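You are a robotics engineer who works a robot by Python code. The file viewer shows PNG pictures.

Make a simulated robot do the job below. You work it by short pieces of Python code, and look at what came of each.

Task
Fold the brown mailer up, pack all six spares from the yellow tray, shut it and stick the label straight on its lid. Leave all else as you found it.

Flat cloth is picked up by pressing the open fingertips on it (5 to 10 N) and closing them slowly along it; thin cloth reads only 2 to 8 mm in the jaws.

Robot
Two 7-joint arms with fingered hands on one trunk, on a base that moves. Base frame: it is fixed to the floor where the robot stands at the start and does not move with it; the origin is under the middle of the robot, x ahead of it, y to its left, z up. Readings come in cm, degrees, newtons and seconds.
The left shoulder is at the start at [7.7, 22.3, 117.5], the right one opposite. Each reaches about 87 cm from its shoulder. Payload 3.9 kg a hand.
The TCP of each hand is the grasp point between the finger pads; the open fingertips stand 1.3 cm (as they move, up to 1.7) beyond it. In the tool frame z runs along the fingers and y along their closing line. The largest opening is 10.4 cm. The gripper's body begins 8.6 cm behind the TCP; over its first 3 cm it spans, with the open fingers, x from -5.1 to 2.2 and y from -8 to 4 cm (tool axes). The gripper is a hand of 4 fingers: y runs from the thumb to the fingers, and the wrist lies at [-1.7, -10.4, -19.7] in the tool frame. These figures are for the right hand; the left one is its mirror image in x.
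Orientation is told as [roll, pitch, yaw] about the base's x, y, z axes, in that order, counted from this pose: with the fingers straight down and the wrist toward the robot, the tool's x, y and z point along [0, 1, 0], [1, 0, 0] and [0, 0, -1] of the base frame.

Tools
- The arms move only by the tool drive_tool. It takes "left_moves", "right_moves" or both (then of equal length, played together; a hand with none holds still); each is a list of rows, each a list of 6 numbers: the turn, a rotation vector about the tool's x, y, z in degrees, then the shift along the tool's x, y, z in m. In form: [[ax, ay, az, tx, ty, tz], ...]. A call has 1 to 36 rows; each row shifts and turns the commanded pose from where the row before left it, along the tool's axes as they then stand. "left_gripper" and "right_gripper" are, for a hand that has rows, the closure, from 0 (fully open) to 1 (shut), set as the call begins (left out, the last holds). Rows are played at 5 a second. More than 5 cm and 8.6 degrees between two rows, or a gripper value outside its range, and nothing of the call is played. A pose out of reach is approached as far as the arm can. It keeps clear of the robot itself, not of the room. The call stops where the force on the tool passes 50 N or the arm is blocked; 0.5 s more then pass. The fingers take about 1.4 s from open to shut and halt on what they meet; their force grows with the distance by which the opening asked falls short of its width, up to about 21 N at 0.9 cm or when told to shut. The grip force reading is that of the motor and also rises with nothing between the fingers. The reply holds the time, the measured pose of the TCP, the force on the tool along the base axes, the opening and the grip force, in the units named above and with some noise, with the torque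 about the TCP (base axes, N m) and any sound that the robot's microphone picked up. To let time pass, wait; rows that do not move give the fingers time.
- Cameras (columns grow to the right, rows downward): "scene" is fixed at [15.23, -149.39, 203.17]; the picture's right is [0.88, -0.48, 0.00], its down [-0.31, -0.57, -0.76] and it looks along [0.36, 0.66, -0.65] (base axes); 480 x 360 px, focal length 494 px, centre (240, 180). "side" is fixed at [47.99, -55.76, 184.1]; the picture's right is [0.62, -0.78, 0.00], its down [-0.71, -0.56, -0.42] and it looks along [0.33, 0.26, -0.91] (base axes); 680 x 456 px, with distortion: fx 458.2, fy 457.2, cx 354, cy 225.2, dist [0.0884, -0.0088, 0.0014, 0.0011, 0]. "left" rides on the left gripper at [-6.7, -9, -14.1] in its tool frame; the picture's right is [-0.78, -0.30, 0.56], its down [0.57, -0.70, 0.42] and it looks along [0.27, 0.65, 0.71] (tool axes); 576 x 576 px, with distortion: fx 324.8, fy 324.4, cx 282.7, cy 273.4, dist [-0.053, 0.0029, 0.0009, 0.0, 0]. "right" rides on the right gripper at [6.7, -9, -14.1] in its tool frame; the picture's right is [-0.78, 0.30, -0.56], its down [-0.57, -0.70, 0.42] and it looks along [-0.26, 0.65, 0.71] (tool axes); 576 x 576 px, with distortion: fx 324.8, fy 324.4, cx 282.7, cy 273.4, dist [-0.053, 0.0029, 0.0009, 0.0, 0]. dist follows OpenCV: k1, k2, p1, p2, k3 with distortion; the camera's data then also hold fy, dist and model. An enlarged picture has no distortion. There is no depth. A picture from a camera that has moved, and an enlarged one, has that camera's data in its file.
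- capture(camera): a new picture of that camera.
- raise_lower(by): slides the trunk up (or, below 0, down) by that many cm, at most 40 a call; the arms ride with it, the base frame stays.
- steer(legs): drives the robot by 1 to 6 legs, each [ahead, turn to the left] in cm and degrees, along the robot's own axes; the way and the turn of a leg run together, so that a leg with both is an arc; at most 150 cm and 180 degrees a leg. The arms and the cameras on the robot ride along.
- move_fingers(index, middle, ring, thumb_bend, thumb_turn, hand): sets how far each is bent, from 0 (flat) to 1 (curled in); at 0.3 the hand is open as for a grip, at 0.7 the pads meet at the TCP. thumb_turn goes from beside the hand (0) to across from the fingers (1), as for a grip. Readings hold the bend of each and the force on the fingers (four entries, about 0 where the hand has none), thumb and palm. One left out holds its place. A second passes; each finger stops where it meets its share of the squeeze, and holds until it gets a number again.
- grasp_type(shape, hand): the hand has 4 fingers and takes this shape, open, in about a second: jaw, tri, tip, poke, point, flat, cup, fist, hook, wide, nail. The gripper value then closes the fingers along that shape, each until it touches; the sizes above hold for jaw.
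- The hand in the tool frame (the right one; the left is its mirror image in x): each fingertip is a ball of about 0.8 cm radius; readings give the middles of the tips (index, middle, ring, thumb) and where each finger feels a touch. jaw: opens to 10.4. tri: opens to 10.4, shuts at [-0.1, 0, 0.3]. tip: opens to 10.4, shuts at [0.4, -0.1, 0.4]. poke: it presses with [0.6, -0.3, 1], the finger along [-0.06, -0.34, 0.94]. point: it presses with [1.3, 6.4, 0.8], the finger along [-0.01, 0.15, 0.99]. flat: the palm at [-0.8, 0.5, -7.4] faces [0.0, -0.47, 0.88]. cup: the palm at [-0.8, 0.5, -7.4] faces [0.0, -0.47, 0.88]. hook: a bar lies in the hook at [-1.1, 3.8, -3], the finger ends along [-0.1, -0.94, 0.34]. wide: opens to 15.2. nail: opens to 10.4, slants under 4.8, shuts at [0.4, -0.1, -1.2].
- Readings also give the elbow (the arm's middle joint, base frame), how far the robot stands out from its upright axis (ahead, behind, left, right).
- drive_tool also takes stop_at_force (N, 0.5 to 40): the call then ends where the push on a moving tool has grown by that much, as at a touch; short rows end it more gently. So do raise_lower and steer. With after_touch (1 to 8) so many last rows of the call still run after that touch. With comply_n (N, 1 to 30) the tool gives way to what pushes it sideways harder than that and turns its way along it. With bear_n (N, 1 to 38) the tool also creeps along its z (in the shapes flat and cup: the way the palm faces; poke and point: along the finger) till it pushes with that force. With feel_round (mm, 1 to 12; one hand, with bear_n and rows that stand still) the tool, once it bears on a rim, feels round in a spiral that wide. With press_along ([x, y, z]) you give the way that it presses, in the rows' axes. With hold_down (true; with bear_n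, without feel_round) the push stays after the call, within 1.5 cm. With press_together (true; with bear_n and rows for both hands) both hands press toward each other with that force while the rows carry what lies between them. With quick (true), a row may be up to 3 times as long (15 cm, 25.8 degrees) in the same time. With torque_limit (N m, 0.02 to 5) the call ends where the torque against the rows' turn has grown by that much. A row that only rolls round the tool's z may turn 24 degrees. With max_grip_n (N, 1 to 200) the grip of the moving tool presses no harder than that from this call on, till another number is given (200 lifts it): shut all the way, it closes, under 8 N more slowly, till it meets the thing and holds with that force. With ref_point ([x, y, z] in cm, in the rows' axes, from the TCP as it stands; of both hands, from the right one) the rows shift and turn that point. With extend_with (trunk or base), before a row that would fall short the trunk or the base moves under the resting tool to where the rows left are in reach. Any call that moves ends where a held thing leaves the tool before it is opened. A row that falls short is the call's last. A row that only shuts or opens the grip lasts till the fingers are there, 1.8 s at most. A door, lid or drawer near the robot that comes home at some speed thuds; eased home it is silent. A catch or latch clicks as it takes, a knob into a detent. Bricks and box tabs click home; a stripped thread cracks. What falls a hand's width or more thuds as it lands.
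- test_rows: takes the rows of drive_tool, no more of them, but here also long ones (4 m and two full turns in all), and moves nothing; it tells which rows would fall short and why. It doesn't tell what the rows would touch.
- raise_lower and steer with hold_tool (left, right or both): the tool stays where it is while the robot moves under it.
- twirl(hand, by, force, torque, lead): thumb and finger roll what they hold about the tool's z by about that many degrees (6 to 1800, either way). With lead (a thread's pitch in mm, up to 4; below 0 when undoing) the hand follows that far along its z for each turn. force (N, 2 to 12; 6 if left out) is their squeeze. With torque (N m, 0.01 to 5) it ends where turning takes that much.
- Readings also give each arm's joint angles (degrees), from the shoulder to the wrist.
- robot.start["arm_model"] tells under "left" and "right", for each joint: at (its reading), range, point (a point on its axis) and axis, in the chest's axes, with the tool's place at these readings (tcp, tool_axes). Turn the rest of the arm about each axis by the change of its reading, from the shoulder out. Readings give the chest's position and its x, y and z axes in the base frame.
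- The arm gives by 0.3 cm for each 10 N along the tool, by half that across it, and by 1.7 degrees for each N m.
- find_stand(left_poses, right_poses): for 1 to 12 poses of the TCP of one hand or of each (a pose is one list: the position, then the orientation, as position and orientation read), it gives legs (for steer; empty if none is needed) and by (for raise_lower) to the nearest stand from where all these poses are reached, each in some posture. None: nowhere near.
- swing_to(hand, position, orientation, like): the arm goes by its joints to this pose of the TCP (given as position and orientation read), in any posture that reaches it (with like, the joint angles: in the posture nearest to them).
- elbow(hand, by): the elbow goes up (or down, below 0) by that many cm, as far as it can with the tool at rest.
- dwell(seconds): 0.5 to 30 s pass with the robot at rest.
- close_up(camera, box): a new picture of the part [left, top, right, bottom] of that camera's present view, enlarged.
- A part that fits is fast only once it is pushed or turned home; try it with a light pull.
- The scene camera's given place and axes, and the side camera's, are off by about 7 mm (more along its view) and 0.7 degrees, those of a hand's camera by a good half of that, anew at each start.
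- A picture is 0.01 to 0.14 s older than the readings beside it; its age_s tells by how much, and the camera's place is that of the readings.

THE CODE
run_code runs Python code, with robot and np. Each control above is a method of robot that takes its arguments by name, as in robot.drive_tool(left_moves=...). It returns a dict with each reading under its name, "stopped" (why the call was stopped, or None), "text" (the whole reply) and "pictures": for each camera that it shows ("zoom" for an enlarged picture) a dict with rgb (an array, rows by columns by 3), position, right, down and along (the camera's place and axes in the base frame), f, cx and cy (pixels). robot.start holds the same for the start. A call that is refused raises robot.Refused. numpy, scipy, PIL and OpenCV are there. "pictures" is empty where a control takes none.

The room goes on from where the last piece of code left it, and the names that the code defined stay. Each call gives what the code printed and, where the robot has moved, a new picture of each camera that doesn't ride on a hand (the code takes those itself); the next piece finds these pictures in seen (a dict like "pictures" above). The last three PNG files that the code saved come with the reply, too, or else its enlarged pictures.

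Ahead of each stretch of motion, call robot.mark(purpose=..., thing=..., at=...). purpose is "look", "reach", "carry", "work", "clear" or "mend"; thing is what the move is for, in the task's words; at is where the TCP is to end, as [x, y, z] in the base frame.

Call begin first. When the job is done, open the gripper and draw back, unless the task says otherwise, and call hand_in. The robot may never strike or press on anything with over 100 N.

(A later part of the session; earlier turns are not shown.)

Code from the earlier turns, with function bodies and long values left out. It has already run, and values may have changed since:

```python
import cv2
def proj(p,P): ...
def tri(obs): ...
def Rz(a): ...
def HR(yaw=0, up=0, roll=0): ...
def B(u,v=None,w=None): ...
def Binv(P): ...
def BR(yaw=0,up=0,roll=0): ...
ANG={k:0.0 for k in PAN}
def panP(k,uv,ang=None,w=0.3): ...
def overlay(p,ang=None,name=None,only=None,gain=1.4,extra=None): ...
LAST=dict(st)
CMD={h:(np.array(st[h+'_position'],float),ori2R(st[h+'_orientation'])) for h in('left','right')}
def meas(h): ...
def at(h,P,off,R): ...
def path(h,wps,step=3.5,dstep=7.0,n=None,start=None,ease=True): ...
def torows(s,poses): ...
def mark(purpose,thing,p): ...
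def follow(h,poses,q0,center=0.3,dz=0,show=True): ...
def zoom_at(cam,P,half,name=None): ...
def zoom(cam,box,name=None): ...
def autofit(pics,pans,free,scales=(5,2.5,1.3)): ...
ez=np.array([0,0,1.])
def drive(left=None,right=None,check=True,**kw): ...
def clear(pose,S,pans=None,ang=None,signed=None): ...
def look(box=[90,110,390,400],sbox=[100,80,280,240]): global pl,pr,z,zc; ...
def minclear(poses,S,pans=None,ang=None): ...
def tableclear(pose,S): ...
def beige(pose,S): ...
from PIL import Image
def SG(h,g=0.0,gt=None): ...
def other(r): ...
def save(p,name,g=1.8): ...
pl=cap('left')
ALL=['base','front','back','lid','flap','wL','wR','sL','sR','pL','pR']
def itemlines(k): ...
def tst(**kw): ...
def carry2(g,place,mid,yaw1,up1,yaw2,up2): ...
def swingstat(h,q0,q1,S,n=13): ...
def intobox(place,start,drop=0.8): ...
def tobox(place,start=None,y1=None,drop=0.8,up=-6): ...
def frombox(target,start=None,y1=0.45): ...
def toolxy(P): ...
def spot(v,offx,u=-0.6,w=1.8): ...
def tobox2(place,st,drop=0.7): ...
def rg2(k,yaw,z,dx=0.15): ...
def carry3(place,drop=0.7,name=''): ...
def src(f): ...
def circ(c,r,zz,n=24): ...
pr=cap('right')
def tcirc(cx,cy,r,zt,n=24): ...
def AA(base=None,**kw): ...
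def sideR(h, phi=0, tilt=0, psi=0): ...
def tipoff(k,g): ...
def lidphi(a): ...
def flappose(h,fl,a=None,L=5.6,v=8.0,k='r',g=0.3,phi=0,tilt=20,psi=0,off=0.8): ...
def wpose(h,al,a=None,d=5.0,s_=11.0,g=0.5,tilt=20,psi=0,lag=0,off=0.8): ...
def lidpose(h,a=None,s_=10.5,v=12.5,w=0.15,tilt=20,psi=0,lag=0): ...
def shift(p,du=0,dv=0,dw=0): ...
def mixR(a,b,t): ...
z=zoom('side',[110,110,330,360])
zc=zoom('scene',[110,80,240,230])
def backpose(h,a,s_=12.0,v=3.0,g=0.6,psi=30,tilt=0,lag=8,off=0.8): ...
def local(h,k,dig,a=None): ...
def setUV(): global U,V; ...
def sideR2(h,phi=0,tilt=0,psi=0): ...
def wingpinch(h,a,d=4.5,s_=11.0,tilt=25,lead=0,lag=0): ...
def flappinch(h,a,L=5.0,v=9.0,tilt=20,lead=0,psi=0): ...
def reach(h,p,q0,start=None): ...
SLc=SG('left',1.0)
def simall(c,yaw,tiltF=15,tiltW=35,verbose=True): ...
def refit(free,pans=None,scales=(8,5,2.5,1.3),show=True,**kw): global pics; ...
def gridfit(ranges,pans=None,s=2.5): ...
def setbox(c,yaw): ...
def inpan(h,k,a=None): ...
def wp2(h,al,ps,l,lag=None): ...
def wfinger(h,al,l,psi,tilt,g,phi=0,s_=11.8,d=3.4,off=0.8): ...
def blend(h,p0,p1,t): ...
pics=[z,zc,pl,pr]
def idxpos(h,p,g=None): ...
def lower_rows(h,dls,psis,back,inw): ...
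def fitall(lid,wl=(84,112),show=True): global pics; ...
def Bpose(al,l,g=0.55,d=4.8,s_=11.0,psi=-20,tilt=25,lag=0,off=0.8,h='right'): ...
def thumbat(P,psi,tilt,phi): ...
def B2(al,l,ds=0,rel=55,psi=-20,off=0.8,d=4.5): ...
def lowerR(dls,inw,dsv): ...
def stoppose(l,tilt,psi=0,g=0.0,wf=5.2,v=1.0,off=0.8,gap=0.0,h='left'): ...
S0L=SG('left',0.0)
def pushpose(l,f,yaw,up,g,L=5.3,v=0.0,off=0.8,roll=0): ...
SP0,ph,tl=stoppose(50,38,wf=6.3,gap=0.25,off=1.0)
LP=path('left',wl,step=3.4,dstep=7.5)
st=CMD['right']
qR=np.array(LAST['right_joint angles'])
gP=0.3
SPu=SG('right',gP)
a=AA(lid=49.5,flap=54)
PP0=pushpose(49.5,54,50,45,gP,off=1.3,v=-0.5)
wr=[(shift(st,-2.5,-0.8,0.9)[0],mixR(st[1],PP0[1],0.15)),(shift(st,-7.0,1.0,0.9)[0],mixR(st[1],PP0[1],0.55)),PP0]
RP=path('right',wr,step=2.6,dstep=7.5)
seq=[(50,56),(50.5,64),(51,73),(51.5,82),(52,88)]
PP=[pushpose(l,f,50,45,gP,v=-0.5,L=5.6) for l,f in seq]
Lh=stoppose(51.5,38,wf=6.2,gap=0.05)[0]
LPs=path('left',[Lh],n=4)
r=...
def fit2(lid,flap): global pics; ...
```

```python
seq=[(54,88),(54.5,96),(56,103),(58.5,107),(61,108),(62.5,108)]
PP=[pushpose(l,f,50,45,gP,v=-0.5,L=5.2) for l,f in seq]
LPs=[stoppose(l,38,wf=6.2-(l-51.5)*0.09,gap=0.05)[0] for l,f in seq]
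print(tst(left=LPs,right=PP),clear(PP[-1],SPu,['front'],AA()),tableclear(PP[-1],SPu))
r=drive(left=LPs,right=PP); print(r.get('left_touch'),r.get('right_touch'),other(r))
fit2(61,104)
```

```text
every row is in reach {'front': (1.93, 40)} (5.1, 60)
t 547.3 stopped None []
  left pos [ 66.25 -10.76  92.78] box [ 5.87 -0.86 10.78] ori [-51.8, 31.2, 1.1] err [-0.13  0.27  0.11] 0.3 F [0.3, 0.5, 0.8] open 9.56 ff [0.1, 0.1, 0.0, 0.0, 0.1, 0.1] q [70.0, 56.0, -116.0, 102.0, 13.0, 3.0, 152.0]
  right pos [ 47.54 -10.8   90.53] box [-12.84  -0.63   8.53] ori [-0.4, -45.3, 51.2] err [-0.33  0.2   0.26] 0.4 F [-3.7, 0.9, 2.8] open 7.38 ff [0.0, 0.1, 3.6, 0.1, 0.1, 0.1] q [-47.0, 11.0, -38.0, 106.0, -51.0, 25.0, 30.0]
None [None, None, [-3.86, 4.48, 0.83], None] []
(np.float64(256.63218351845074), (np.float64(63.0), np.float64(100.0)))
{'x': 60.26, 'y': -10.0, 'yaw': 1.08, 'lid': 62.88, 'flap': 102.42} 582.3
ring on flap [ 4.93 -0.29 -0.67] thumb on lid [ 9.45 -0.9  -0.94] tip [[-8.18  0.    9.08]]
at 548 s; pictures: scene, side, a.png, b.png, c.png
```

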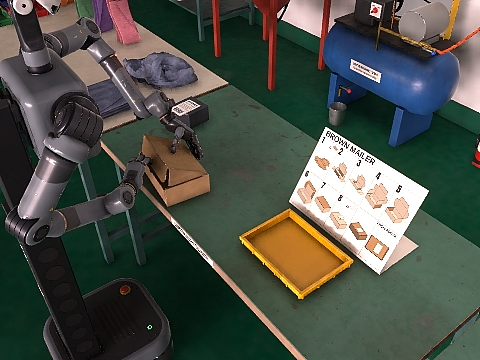

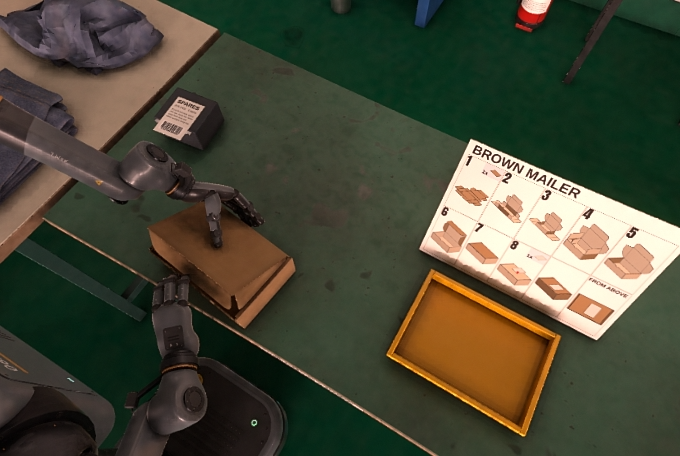

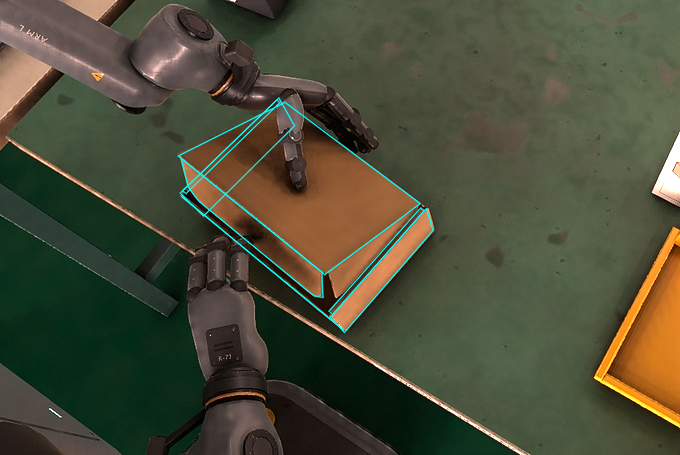

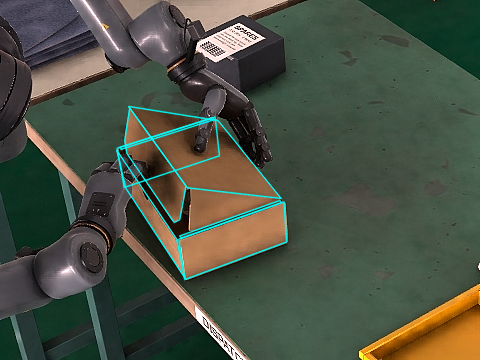

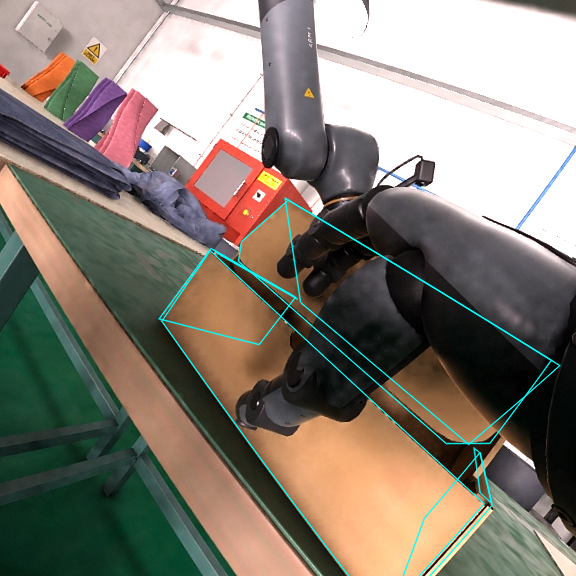

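```python
z1=zoom_at('side',B(-8,-7,9),35); z2=zoom_at('scene',B(-8,-4,9),24); z3=zoom_at('side',B(-8,8,9),35)
save(z1,'a.png',2.0); save(z2,'b.png',1.8); save(z3,'c.png',2.0); print(panP('front',[-16.2,0]))
```

```text
[[-8.7   0.    8.14]]
at 550 s; pictures: a.png, b.png, c.png
```

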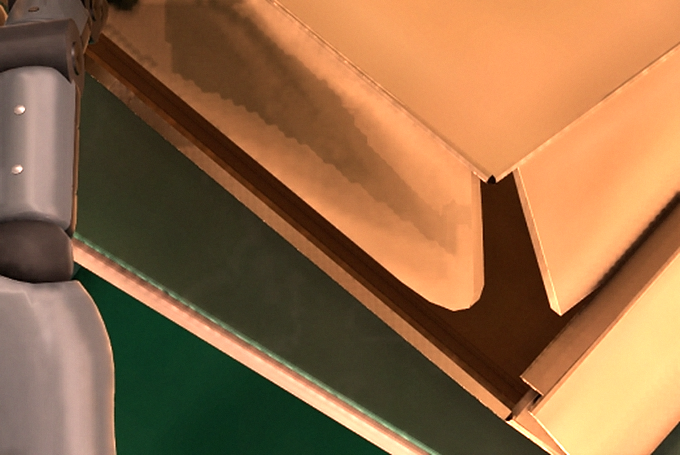

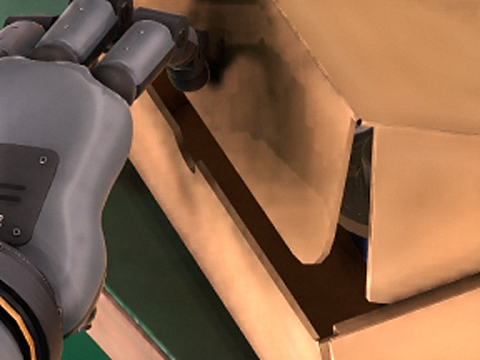

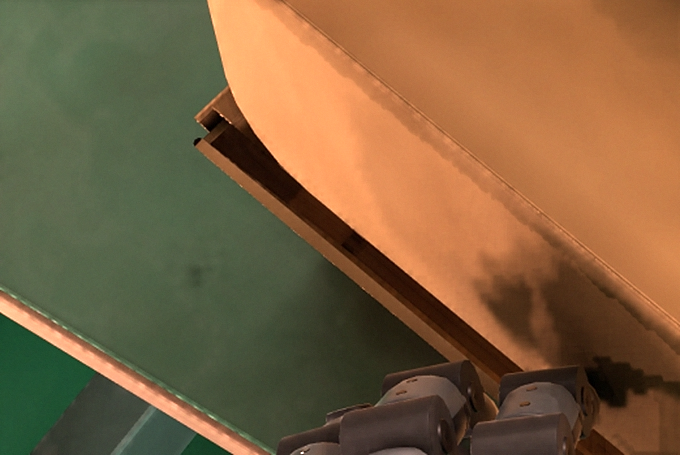

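```python
p0=CMD['right']; ls=[64.5,67,69.5,71]
LPs=[stoppose(l,38,wf=5.2-(l-62.5)*0.06,gap=0.05)[0] for l in ls]; PP=[shift(p0,du,0,dw) for du,dw in((0.1,-0.3),(0.05,-0.85),(-0.05,-1.35),(-0.15,-1.6))]
print(clear(PP[-1],SPu,['front'],AA()),clear(LPs[-1],S0L,['lid','back'],AA(lid=71)))
r=drive(left=LPs,right=PP); print(r.get('left_touch'),r.get('right_touch'),other(r))
fit2(68,104); save(zoom_at('scene',B(-8,-4,9),30),'b.png',1.8); save(zoom_at('side',B(-8,0,9),70),'c.png',1.8)
```

```text
{'front': (0.41, 40)} {'lid': (-0.05, 60), 'back': (0.03, 50)}
t 553.5 stopped None []
  left pos [ 65.88 -10.86  92.06] box [ 5.6  -0.97 10.06] ori [-51.9, 26.9, 1.3] err [0.01 0.17 0.22] 0.2 F [1.9, -0.1, 1.7] open 10.29 ff [0.0, 0.0, 0.1, 0.0, 2.3, 0.0] q [61.0, 58.0, -108.0, 102.0, 9.0, -1.0, 148.0]
  right pos [ 47.35 -10.9   88.7 ] box [-12.92  -0.66   6.7 ] ori [-0.2, -45.2, 51.0] err [-0.37  0.1   0.03] 0.2 F [-2.5, 0.4, -0.2] open 7.38 ff [0.1, 0.0, 2.9, 0.0, 0.0, 0.0] q [-45.0, 12.0, -39.0, 103.0, -45.0, 24.0, 25.0]
[None, None, None, [0.55, -6.48, 0.6]] [None, None, [-3.79, 4.51, 0.82], None] []
(np.float64(232.33805347344793), (np.float64(68.0), np.float64(104.0)))
{'x': 60.29, 'y': -10.01, 'yaw': 1.05, 'lid': 69.04, 'flap': 102.8} 567.5
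ring on flap [ 4.95 -0.38 -0.65] thumb on lid [ 9.65 -1.18 -0.76] tip [[-8.13  0.    7.27]]
at 553 s; pictures: scene, side, a.png, b.png, c.png
```

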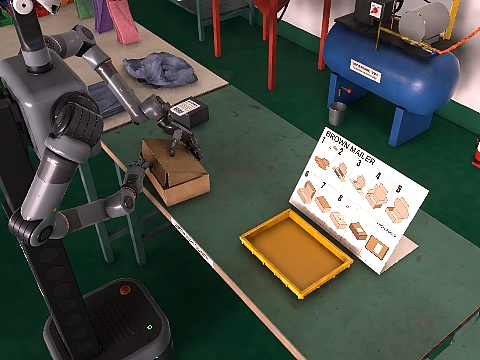

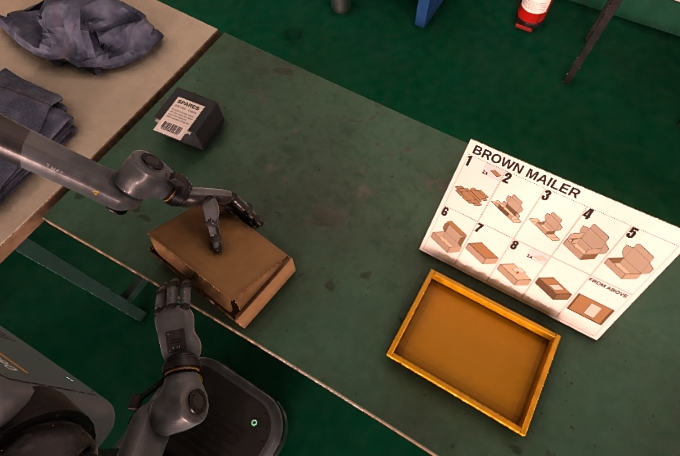

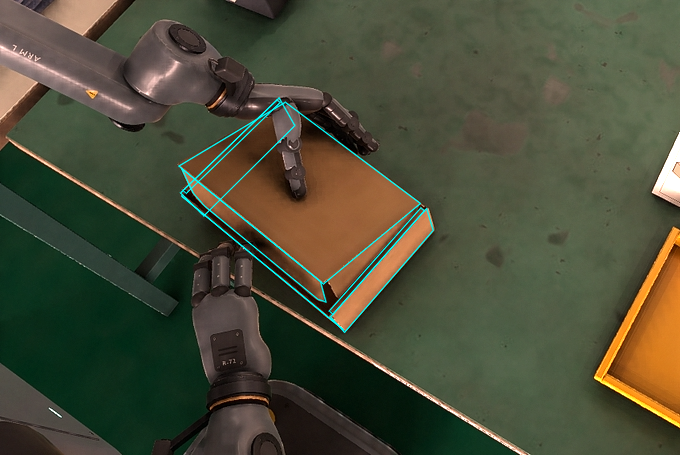

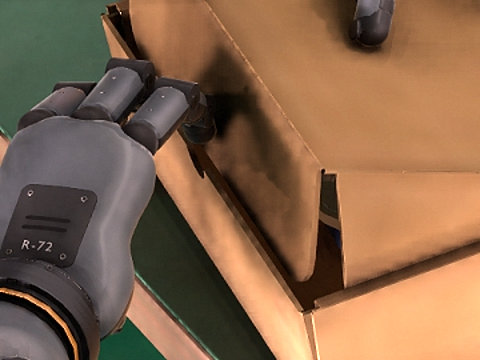

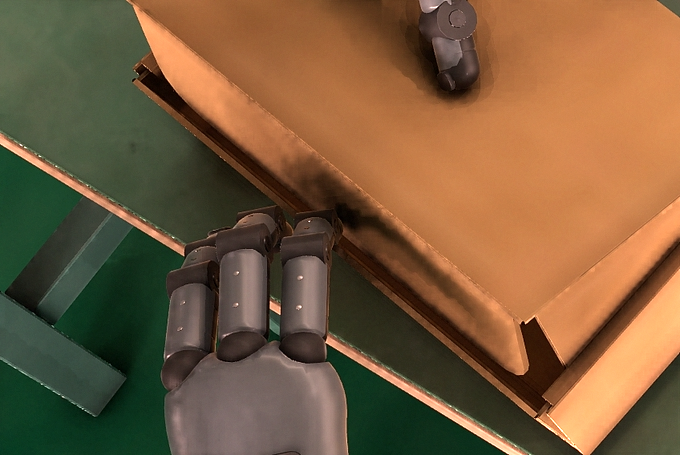

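```python
def thumblid(l,s_,phi,tilt,off=0.8,v=-1.1): return at('left',panP('lid',[16.25+s_,v],AA(lid=l),w=-off)[0],tipoff('t',0),sideR2('left',phi,tilt,0))
sq=[(73,9.6,-26,38),(76,9.6,-24,39),(80,9.8,-20,41),(84,10,-16,43),(88,10.2,-13,45)]
LPs=[thumblid(*x) for x in sq]; Lend=thumblid(91.5,10.3,-11,46)
print([clear(p,S0L[:60],['lid','back','pL'],AA(lid=x[0])) for p,x in zip(LPs+[Lend],sq+[(91.5,)])])
p0=CMD['right']; qR=np.array(LAST['right_joint angles'])
RW=(B(-10,-17,20),BR(50,35))
RP=[p0,shift(p0,-0.3,0,0.1)]+path('right',[shift(p0,-2.2,-0.5,2.0),(B(-14,-8,15),BR(50,40)),RW],step=3.5,start=shift(p0,-0.3,0,0.1))
print(len(RP),tst(left=LPs+[LPs[-1]]*(len(RP)-5),right=RP),minclear(RP,SPu,['lid','flap','front','pR'],AA(lid=74)),[int(m) for q,e,m in follow('right',RP,qR,show=False)])
```

```text
[{'lid': (-0.19, 43), 'back': (-0.23, 50), 'pL': (3.75, 10)}, {'lid': (-0.22, 43), 'back': (-0.24, 43), 'pL': (3.78, 10)}, {'lid': (-0.15, 43), 'back': (-0.12, 44), 'pL': (4.03, 10)}, {'lid': (-0.11, 44), 'back': (-0.19, 44), 'pL': (4.28, 10)}, {'lid': (-0.27, 44), 'back': (-0.32, 44), 'pL': (4.43, 10)}, {'lid': (-0.42, 44), 'back': (-0.5, 44), 'pL': (4.38, 11)}]
10 every row is in reach [('flap', -0.58, 50, 2.4), ('flap', -0.28, 50, 2.5), ('flap', 1.38, 50, 3.7), ('flap', 1.8, 50, 6.1), ('flap', 2.39, 50, 8.5), ('lid', 3.72, 50, 10.7), ('lid', 5.0, 50, 12.5), ('lid', 6.27, 40, 14.2), ('lid', 7.4, 40, 15.6), ('lid', 8.13, 30, 16.3)] [22, 22, 20, 19, 17, 14, 11, 9, 8, 9]
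at 553 s; pictures: scene, side
```

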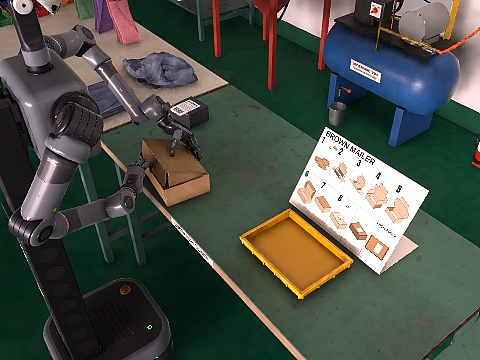

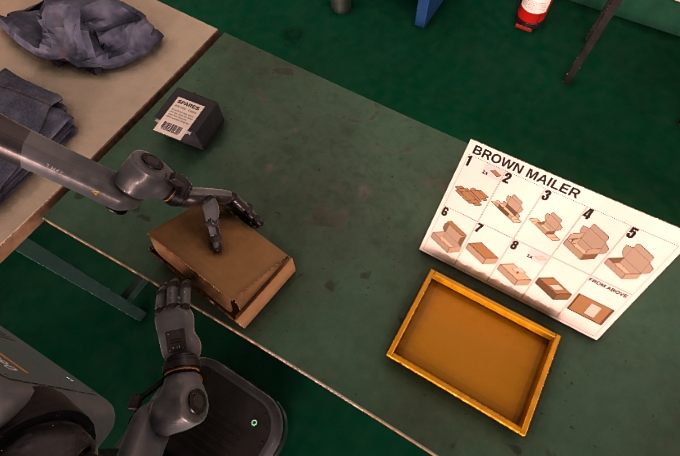

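```python
sq=[(73,9.6,-23.5,38),(76,9.6,-19,39),(79.5,9.6,-14,41),(83,9.6,-8,43),(86,9.6,-3,45),(88,9.6,1,46)]
LPs=[thumblid(*x) for x in sq]; Lend=thumblid(91.5,9.6,4,46)
print([min(v[0] for v in clear(p,S0L[:60],['lid','back','pL'],AA(lid=x[0])).values()) for p,x in zip(LPs+[Lend],sq+[(91.5,)])])
RW=(B(-6,-21,19),BR(55,40))
RP=[p0,shift(p0,-0.3,0,0.1)]+path('right',[shift(p0,-2.0,-0.7,2.0),(B(-13,-9,13.5),BR(52,43)),RW],step=4,start=shift(p0,-0.3,0,0.1))
print(min(c[1] for c in minclear(RP[2:],SPu,['lid','flap','front','pR'],AA(lid=76))),[int(m) for q,e,m in follow('right',RP,qR,show=False)])
mark('work','lid of the brown mailer',Lend)
r=drive(left=LPs,right=RP); print(r.get('left_touch'),r.get('right_touch'),other(r))
if not r['stopped']:
    r=drive(left=[shift(Lend,0,0,d) for d in(0.2,-0.2,-0.6,-1.0)],stop_at_force=9); print(r.get('left_touch'),other(r)); print('thumb',Binv(meas('left')[0]+meas('left')[1]@np.array(r['left_fingertips'][3])))
look([130,140,350,400],[120,90,260,240]); ANG.update(lid=91.5,flap=90); save(z,'a.png',1.6); save(zc,'b.png',1.5); save(pr,'c.png',1.5)
```

```text
[0.08, 0.42, 0.52, 0.56, 0.59, 0.61, 0.6]
1.35 [22, 22, 20, 20, 19, 17, 15, 15, 17, 18]
t 555.9 stopped None []
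  left pos [ 65.31 -10.79  92.21] box [ 5.   -0.87 10.21] ori [-43.9, -0.5, 1.1] err [-0.07  0.16  0.15] 0.5 F [-0.9, 0.2, 2.1] open 9.25 ff [0.0, 0.1, 0.1, 0.1, 2.8, 0.1] q [29.0, 58.0, -78.0, 107.0, -22.0, -15.0, 134.0]
  right pos [ 54.6  -30.77 101.14] box [ -6.07 -20.65  19.14] ori [-0.1, -40.0, 56.2] err [-0.08  0.34  0.14] 0.1 F [0.7, 0.0, 0.4] open 7.38 ff [0.0, 0.0, 0.0, 0.1, 0.1, 0.0] q [-47.0, 55.0, -13.0, 128.0, -31.0, 25.0, 54.0]
[None, None, None, [0.64, -6.28, 0.86]] None []
t 557.3 stopped None []
  left pos [ 65.16 -10.55  91.11] box [ 4.86 -0.63  9.11] ori [-44.0, -3.1, 0.9] err [-0.12  0.4   0.32] 0.9 F [0.4, 2.1, 8.1] open 9.12 ff [0.1, 0.0, 0.1, 0.0, 8.3, 0.0] q [23.0, 55.0, -73.0, 104.0, -28.0, -13.0, 132.0]
[None, None, None, [0.28, -6.2, 0.9]] []
thumb [-0.76 -0.84  8.99]
at 558 s; pictures: scene, side, a.png, b.png, c.png
```

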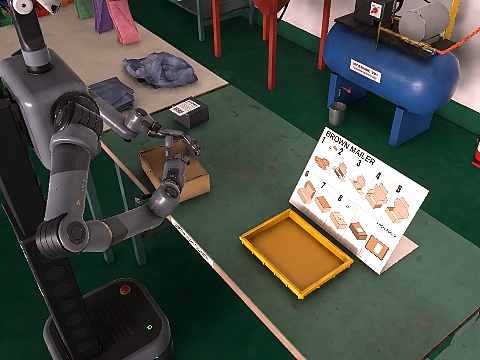

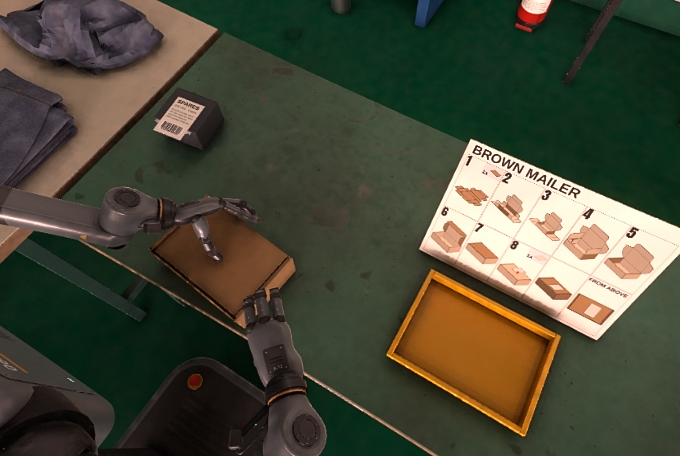

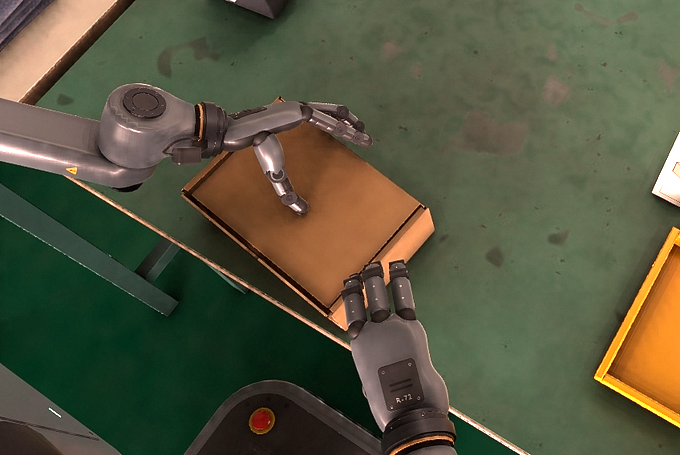

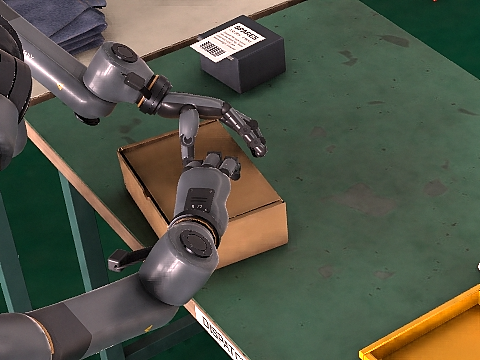

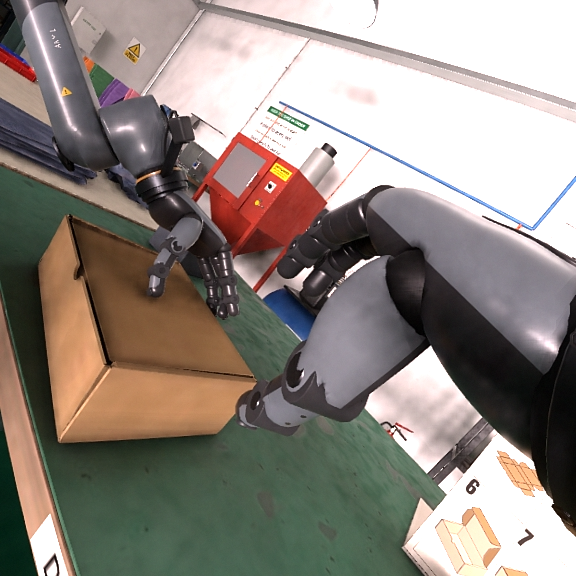

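```python
Lc=np.array([80,24.3,89.5])
zs=zoom_at('side',Lc-[0,0,2],56); zc2=zoom_at('scene',Lc-[0,0,2],38); save(zs,'a.png',1.5); save(zc2,'b.png',1.5)
save(zoom('side',[485,225,625,335]),'c.png',1.2)
```

```text
at 561 s; pictures: a.png, b.png, c.png
```

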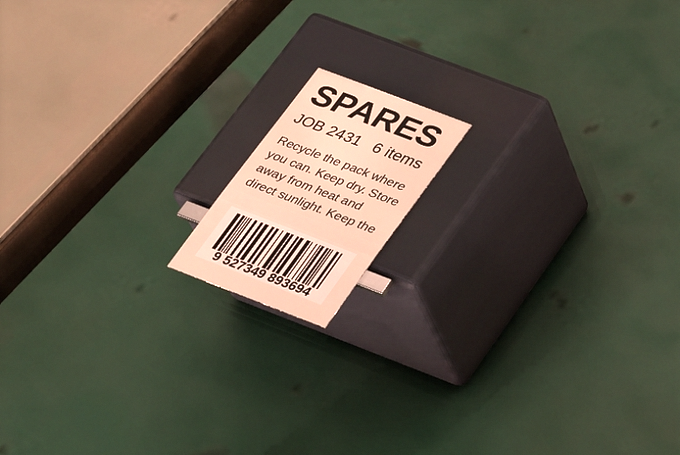

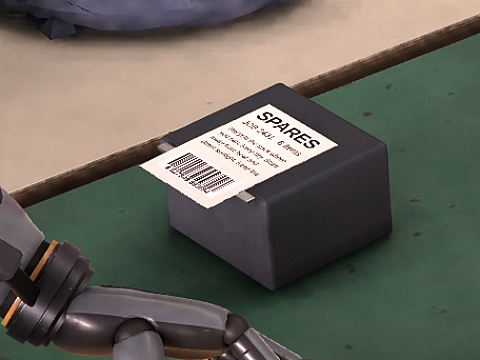

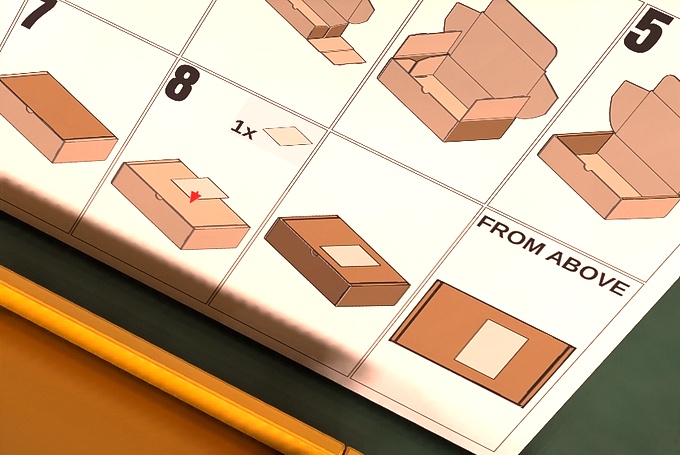

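```python
pts={'FL':((167,265),(138,165)),'FR':((326,327),(208,208)),'RR':((471,124),(337,144)),'RL':((319,68),(269,104)),'barR':((383,294),(246,203)),'barRr':((391,279),(255,198)),'barL':((177,213),(158,146)),'dFR':((412,283),(267,199)),'dFRb':((458,385),(273,290))}
LB={k:tri([(zs,*a_),(zc2,*b_)]) for k,(a_,b_) in pts.items()}
for k,v in LB.items(): print(k,v)
C=np.array([LB[k][0] for k in('FL','FR','RR','RL')]); Lc=C.mean(0); dl=(C[2]+C[3]-C[0]-C[1])/2; dw=(C[0]+C[3]-C[1]-C[2])/2
print(Lc,np.linalg.norm(dl),np.linalg.norm(dw),np.degrees(np.arctan2(dl[1],dl[0])),np.degrees(np.arctan2(dw[1],dw[0]))-90)
e=dl/np.linalg.norm(dl); F=(C[0]+C[1])/2; print({k:round(float((LB[k][0]-F)@e),2) for k in('barR','barRr','barL','dFR','dFRb')})
print(LAST['robot x, y, heading'],LAST['chest position'],LAST['left_joint angles'])
```

```text
FL (array([73.65, 26.88, 89.23]), [0.09, 0.09])
FR (array([75.65, 19.43, 89.3 ]), [0.04, 0.04])
RR (array([86.5 , 22.27, 89.52]), [0.06, 0.06])
RL (array([84.56, 29.5 , 89.48]), [0.05, 0.05])
barR (array([78.25, 18.98, 89.15]), [0.07, 0.07])
barRr (array([79.01, 19.28, 89.14]), [0.04, 0.04])
barL (array([75.76, 28.61, 89.17]), [0.03, 0.03])
dFR (array([79.32, 18.07, 89.62]), [0.03, 0.03])
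dFRb (array([79.29, 18.39, 82.09]), [0.02, 0.02])
[80.09 24.52 89.38] 11.217177552477272 7.600063274585732 14.072319778885689 15.008458417710528
{'barR': 2.47, 'barRr': 3.28, 'barL': 2.4, 'dFR': 3.29, 'dFRb': 3.19}
[19.51, -18.47, 7.1] [19.66, -18.01, 133.65] [22.6, 54.9, -72.6, 103.8, -27.8, -12.8, 132.5]
at 561 s; pictures: none, as the robot has not moved
```

```python
LY=14.6; eL=Rz(LY)[:,0]; wLv=Rz(LY)[:,1]; F0=np.r_[F[:2],89.3]
def labelgrasp(up=60,t_in=1.3,lat=-0.5,F0=F0):
    R=HR(LY,up); b=np.radians(90-up); sep=1.65/np.cos(b)
    th=np.array([0,-sep/2,0.3]); p=F0+eL*t_in+wLv*lat-ez*0.83-R@th
    return (p,R)
GL=labelgrasp(); preG=(GL[0]-eL*4.0,GL[1]); print(GL[0])
def dispgap(p,S):
    Q=(p[0]+S[:,:3]@p[1].T-F0)@Rz(LY); d=np.linalg.norm(np.c_[np.clip(2.45-Q[:,0],0,None),np.clip(abs(Q[:,1])-7,0,None),np.clip(Q[:,2]-0.2,0,None)],axis=1); return round(float((d-S[:,3]).min()),1)
sl=CMD['left']; qL=np.array(LAST['left_joint angles']); S6=SG('left',0.55)
wl=[(shift(sl,0,0.8,3.0)[0],mixR(sl[1],GL[1],0.04)),(shift(sl,0,9,6.5)[0],mixR(sl[1],GL[1],0.35)),(preG[0]-eL*4-wLv*7+ez*5,mixR(sl[1],GL[1],0.78)),(preG[0]-eL*1.5-wLv*0.8+ez*0.8,GL[1]),preG]
LP=path('left',wl,step=3.8,dstep=8); print(len(LP),tst(left=LP+[GL]))
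print([c[1] for c in minclear(LP,S6,ALL)],[c[1] for c in minclear(LP[:3],S0L,ALL)]); print([tableclear(p,S6)[0] for p in LP+[GL]],[dispgap(p,S6) for p in LP+[GL]],min(beige(p,S6) for p in LP+[GL]))
o=follow('left',LP+[GL],qL,show=False); print([int(m) for q,e,m in o],o[-1][0].round(0))
```

```text
[76.25 23.06 89.44]
12 every row is in reach
[-0.4, 2.11, 3.98, 4.4, 4.07, 3.34, 4.24, 6.89, 6.05, 4.06, 4.78, 5.97] [1.03, 2.66, 3.53]
[8.1, 10.6, 12.5, 12.9, 12.6, 11.9, 11.0, 10.0, 8.8, 6.8, 4.0, 3.0, 3.0] [22.6, 22.7, 21.6, 20.1, 17.7, 14.7, 11.8, 9.6, 8.2, 6.5, 4.6, 2.9, 1.3] 13.6
[36, 30, 26, 25, 26, 29, 30, 26, 23, 20, 16, 13, 10] [ 16.  49. -59.  61. -90. -58. 161.]
at 563 s; pictures: scene, side
```

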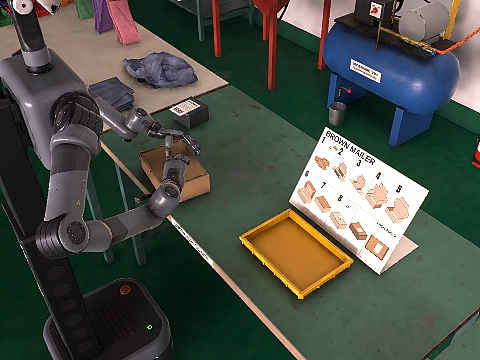

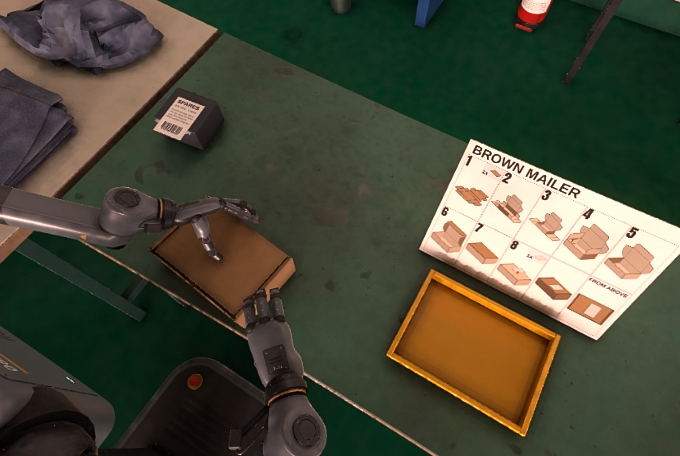

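```python
for up in(60,68,75):
    PL=(B(-3.3,-0.5,11),BR(0,up)); seq=path('left',[(GL[0]+ez*6-eL*1,HR(LY,(60+up)/2)),(B(0,8,17),BR(3,up)),PL],start=GL,step=5,dstep=10)
    o2=follow('left',seq,o[-1][0],show=False); print(up,[int(m) if e<0.1 else -1 for q,e,m in o2],o2[-1][0].round(0),tableclear(PL,SLc),clear(PL,SLc,['lid','front']))
    print(robot.test_rows(left_moves=torows(CMD['left'],LP+[GL]+seq))['text'][:300])
```

```text
60 [14, 19, 20, 23, 27, 32, 37, 37, 35, 35, 39, 44, 43] [  -2.   35.  -72.   94. -101.  -71.  125.] (9.2, 55) {'lid': (0.72, 55), 'front': (1.12, 55)}
every row is in reach
left fingertips at the last pose, as now bent (base frame): [[60.0, -11.5, 97.9], [60.2, -9.2, 98.0], [59.9, -6.8, 98.2], [54.2, -10.5, 88.2]]
68 [13, 16, 17, 19, 23, 27, 32, 36, 40, 41, 40, 38, 37] [  -1.   32.  -72.   87. -108.  -77.  131.] (8.6, 55) {'lid': (0.09, 55), 'front': (0.6, 54)}
every row is in reach
left fingertips at the last pose, as now bent (base frame): [[59.4, -11.6, 98.2], [59.5, -9.3, 98.4], [59.2, -6.9, 98.6], [54.9, -10.5, 87.8]]
75 [12, 14, 14, 16, 20, 24, 28, 32, 36, 36, 34, 33, 31] [   1.   29.  -73.   80. -113.  -83.  135.] (7.1, 15) {'lid': (-0.45, 55), 'front': (-0.06, 54)}
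every row is in reach
left fingertips at the last pose, as now bent (base frame): [[58.7, -11.6, 98.5], [58.8, -9.3, 98.7], [58.5, -6.9, 98.9], [55.6, -10.5, 87.7]]
at 565 s; pictures: scene, side
```

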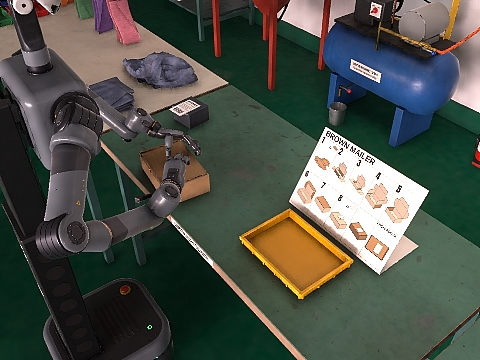

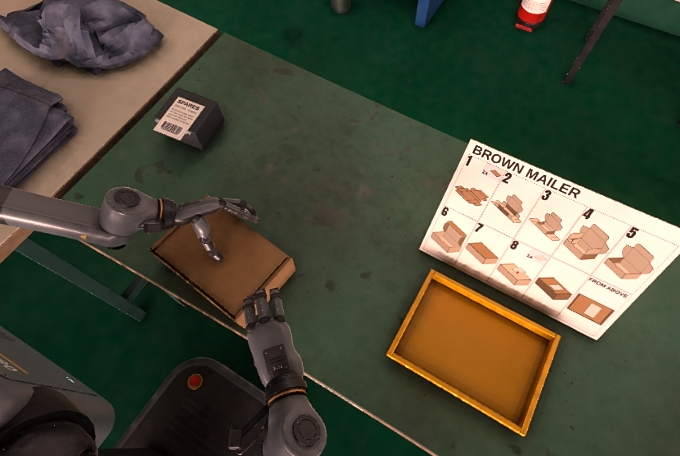

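```python
mark('reach','label',GL)
r=drive(left=LP[:2],quiet=True); print(r.get('left_touch'),other(r))
r=drive(left=LP[2:],lg=0.55); print(r.get('left_touch'),other(r),r['left_fingertips'])
look([130,140,350,400],[120,90,260,240]); save(zc,'b.png',1.5); save(pr,'c.png',1.5)
im=np.clip(pl['rgb']*1.3,0,255).astype(np.uint8).copy()
for q in proj(pl,C): cv2.circle(im,(int(q[0]),int(q[1])),3,(255,0,0),1)
Image.fromarray(im).save('a.png')
```

```text
None []
t 568.9 stopped None []
  left pos [72.18 22.43 89.42] box [12.48 32.22  7.42] ori [-0.1, -60.0, 14.6] err [-0.2   0.38 -0.02] 0.1 F [0.1, 0.6, -0.9] open 4.68 ff [0.1, 0.0, 0.0, 0.1, 0.1, 0.0] q [11.0, 53.0, -59.0, 69.0, -89.0, -61.0, 159.0]
None [] [[-0.94, 3.15, 0.38], [1.05, 3.12, 0.41], [3.16, 3.19, 0.04], [0.01, -3.14, 0.33]]
at 569 s; pictures: scene, side, b.png, c.png, a.png
```

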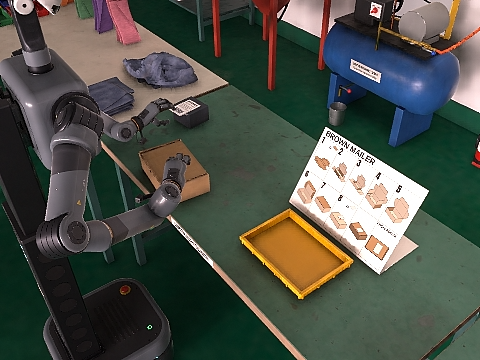

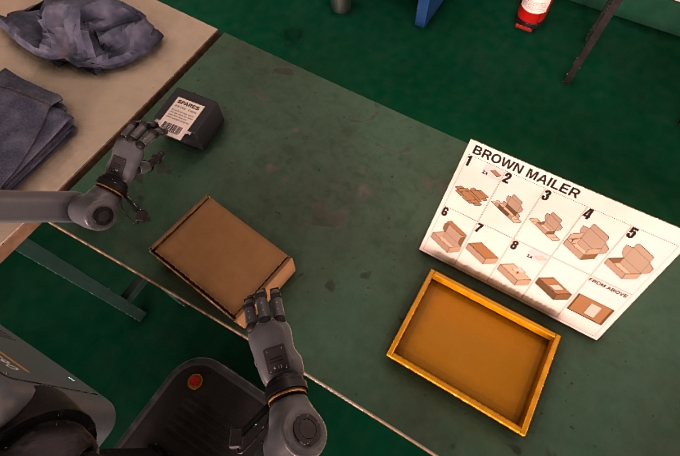

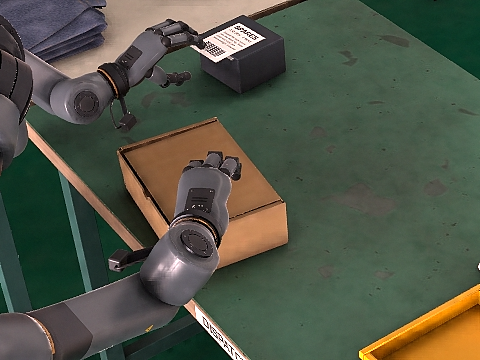

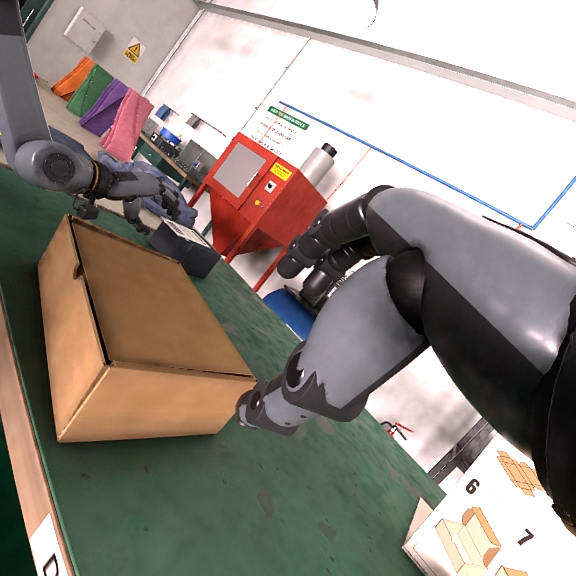

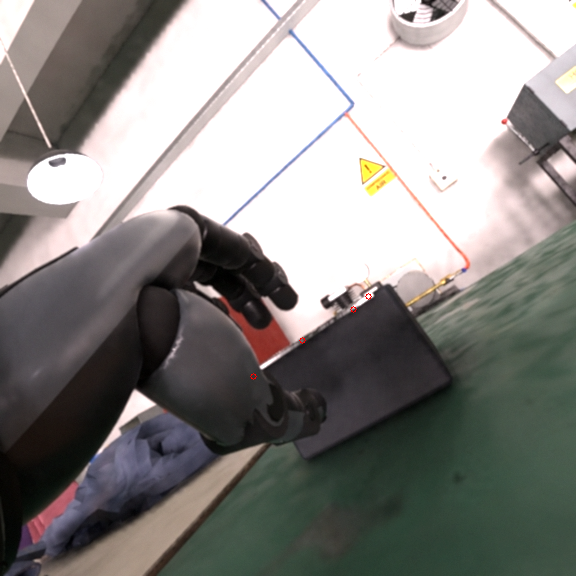

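```python
zz=zoom('left',[235,255,405,425]); im=np.clip(zz['rgb']*1.5,0,255).astype(np.uint8).copy()
for zc_,col in((89.3,(255,0,0)),(89.6,(0,255,0))):
    for q in proj(zz,np.c_[np.r_[C[:,:2],[LB['barR'][0][:2]],[LB['dFR'][0][:2]]],np.full(6,zc_)]): cv2.circle(im,(int(q[0]),int(q[1])),3,col,1)
Image.fromarray(im).save('a.png')
m=meas('left'); zd=zoom_at('side',m[0]+eL*3,45); im=np.clip(zd['rgb']*1.6,0,255).astype(np.uint8).copy()
for q in proj(zd,m[0]+np.array(LAST['left_fingertips'])@m[1].T): cv2.circle(im,(int(q[0]),int(q[1])),4,(0,255,0),1)
Image.fromarray(im).save('b.png')
```

```text
at 569 s; pictures: a.png, b.png
```

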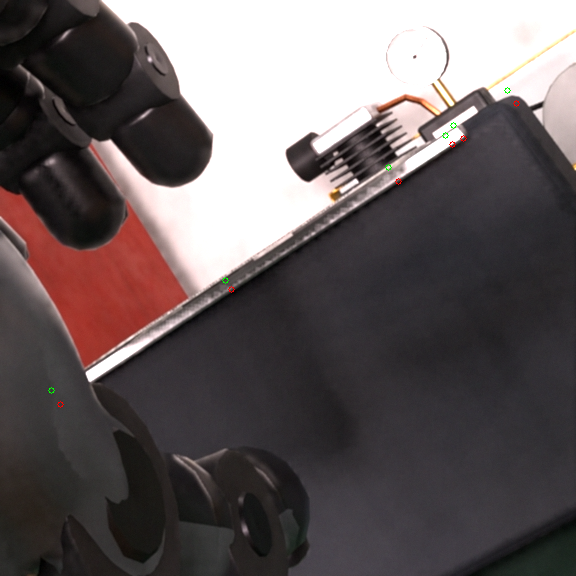

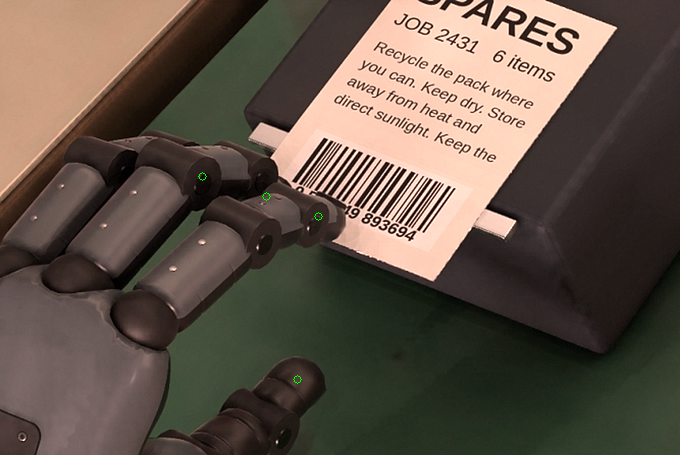

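```python
F0=np.r_[F[:2]+[-0.05,-0.17],89.52]; GL=labelgrasp(F0=F0,t_in=1.25); GL=(GL[0]+np.array([0.15,-0.35,0.0]),GL[1])
r=drive(left=path('left',[GL],n=4)); print(r.get('left_touch'),other(r))
r=drive(left=[GL]*8,lg=1.0,max_grip_n=10); print(r.get('left_touch'),other(r),r['left_fingertips'])
zz=zoom('left',[225,275,405,455]); save(zz,'a.png',1.5); save(zoom_at('side',Lc-eL*2,56),'b.png',1.5); save(zoom_at('scene',Lc-eL*2,38),'c.png',1.5)
```

```text
t 570.1 stopped None []
  left pos [76.08 22.8  89.78] box [16.38 32.51  7.78] ori [0.0, -59.9, 14.6] err [-0.22  0.28  0.12] 0.1 F [-0.1, -0.5, 0.2] open 4.68 ff [0.0, 0.0, 0.1, 0.0, 0.1, 0.0] q [16.0, 50.0, -59.0, 63.0, -89.0, -58.0, 160.0]
None []
t 573.4 stopped None []
  left pos [76.14 22.65 89.95] box [16.44 32.36  7.95] ori [0.2, -60.2, 14.4] err [-0.16  0.13  0.29] 0.2 F [-0.9, -0.4, 4.8] open 0.0 ff [6.7, 3.6, 2.1, 0.0, 7.4, 0.1] q [16.0, 50.0, -59.0, 63.0, -89.0, -58.0, 160.0]
[[-0.72, 0.05, 0.6], [1.0, 0.23, 0.83], [2.96, 0.04, 0.27], [0.02, -0.48, -0.48]] [] [[-0.71, 0.61, 0.43], [1.09, 0.68, 0.4], [2.93, 0.5, -0.01], [0.02, -0.78, 0.2]]
at 573 s; pictures: scene, side, a.png, b.png, c.png
```

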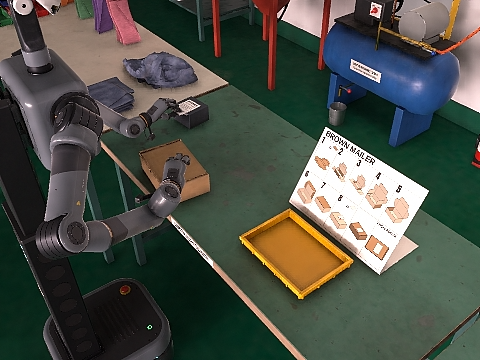

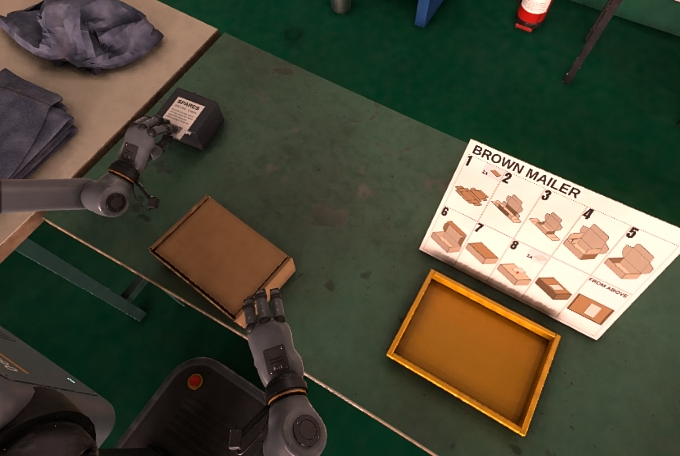

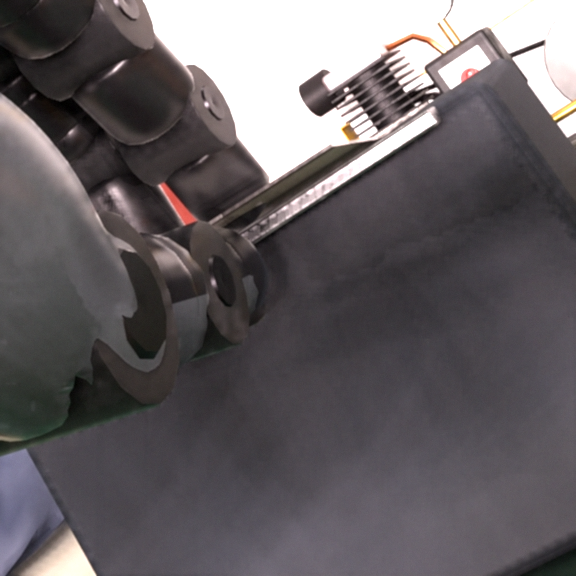

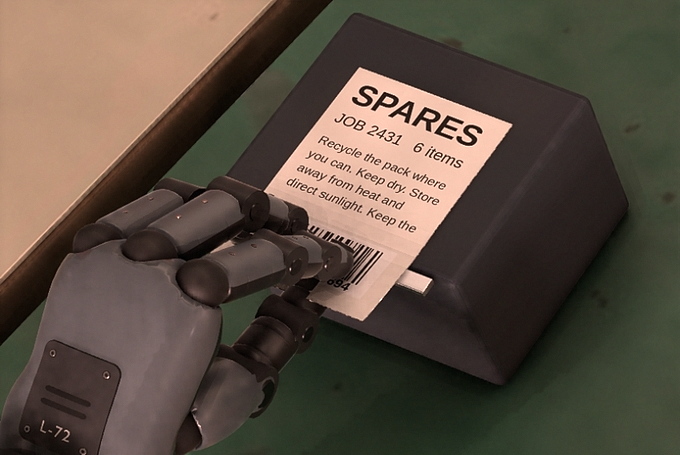

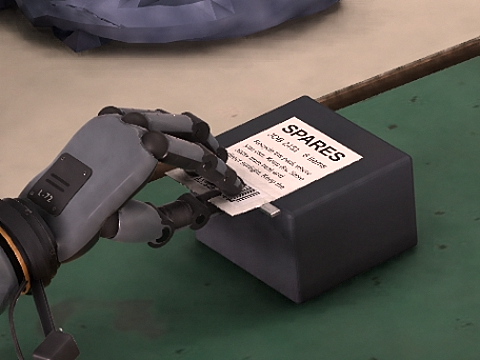

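```python
mark('carry','label',B(-3.3,-0.5,11))
PLs=[(GL[0]+ez*h_-eL*b_,HR(LY,60+u_)) for h_,b_,u_ in((0.4,0,0),(0.9,0.1,1),(1.5,0.25,2),(2.2,0.4,3),(3.0,0.5,4))]
r=drive(left=PLs,stop_at_force=11); print(r.get('left_touch'),other(r),r['left_fingertips'])
zz=zoom('left',[215,235,455,475]); save(zz,'a.png',1.5); save(zoom_at('side',Lc-eL*2,56),'b.png',1.5); save(zoom_at('scene',Lc-eL*2,38),'c.png',1.5)
```

```text
t 575.1 stopped None []
  left pos [75.51 22.51 92.72] box [15.81 32.23 10.72] ori [0.3, -63.9, 14.3] err [-0.3   0.11  0.06] 0.2 F [-0.3, 0.1, -0.5] open 0.0 ff [4.3, 2.3, 0.0, 0.0, 7.3, 0.0] q [14.0, 52.0, -58.0, 68.0, -90.0, -61.0, 159.0]
[[-0.69, -0.04, 0.42], [1.06, 0.03, 0.24], None, [0.03, -0.08, 0.21]] [] [[-0.73, 0.44, 0.39], [1.14, 0.58, 0.23], [2.98, 0.28, -0.08], [-0.01, -0.75, 0.19]]
at 575 s; pictures: scene, side, a.png, b.png, c.png
```

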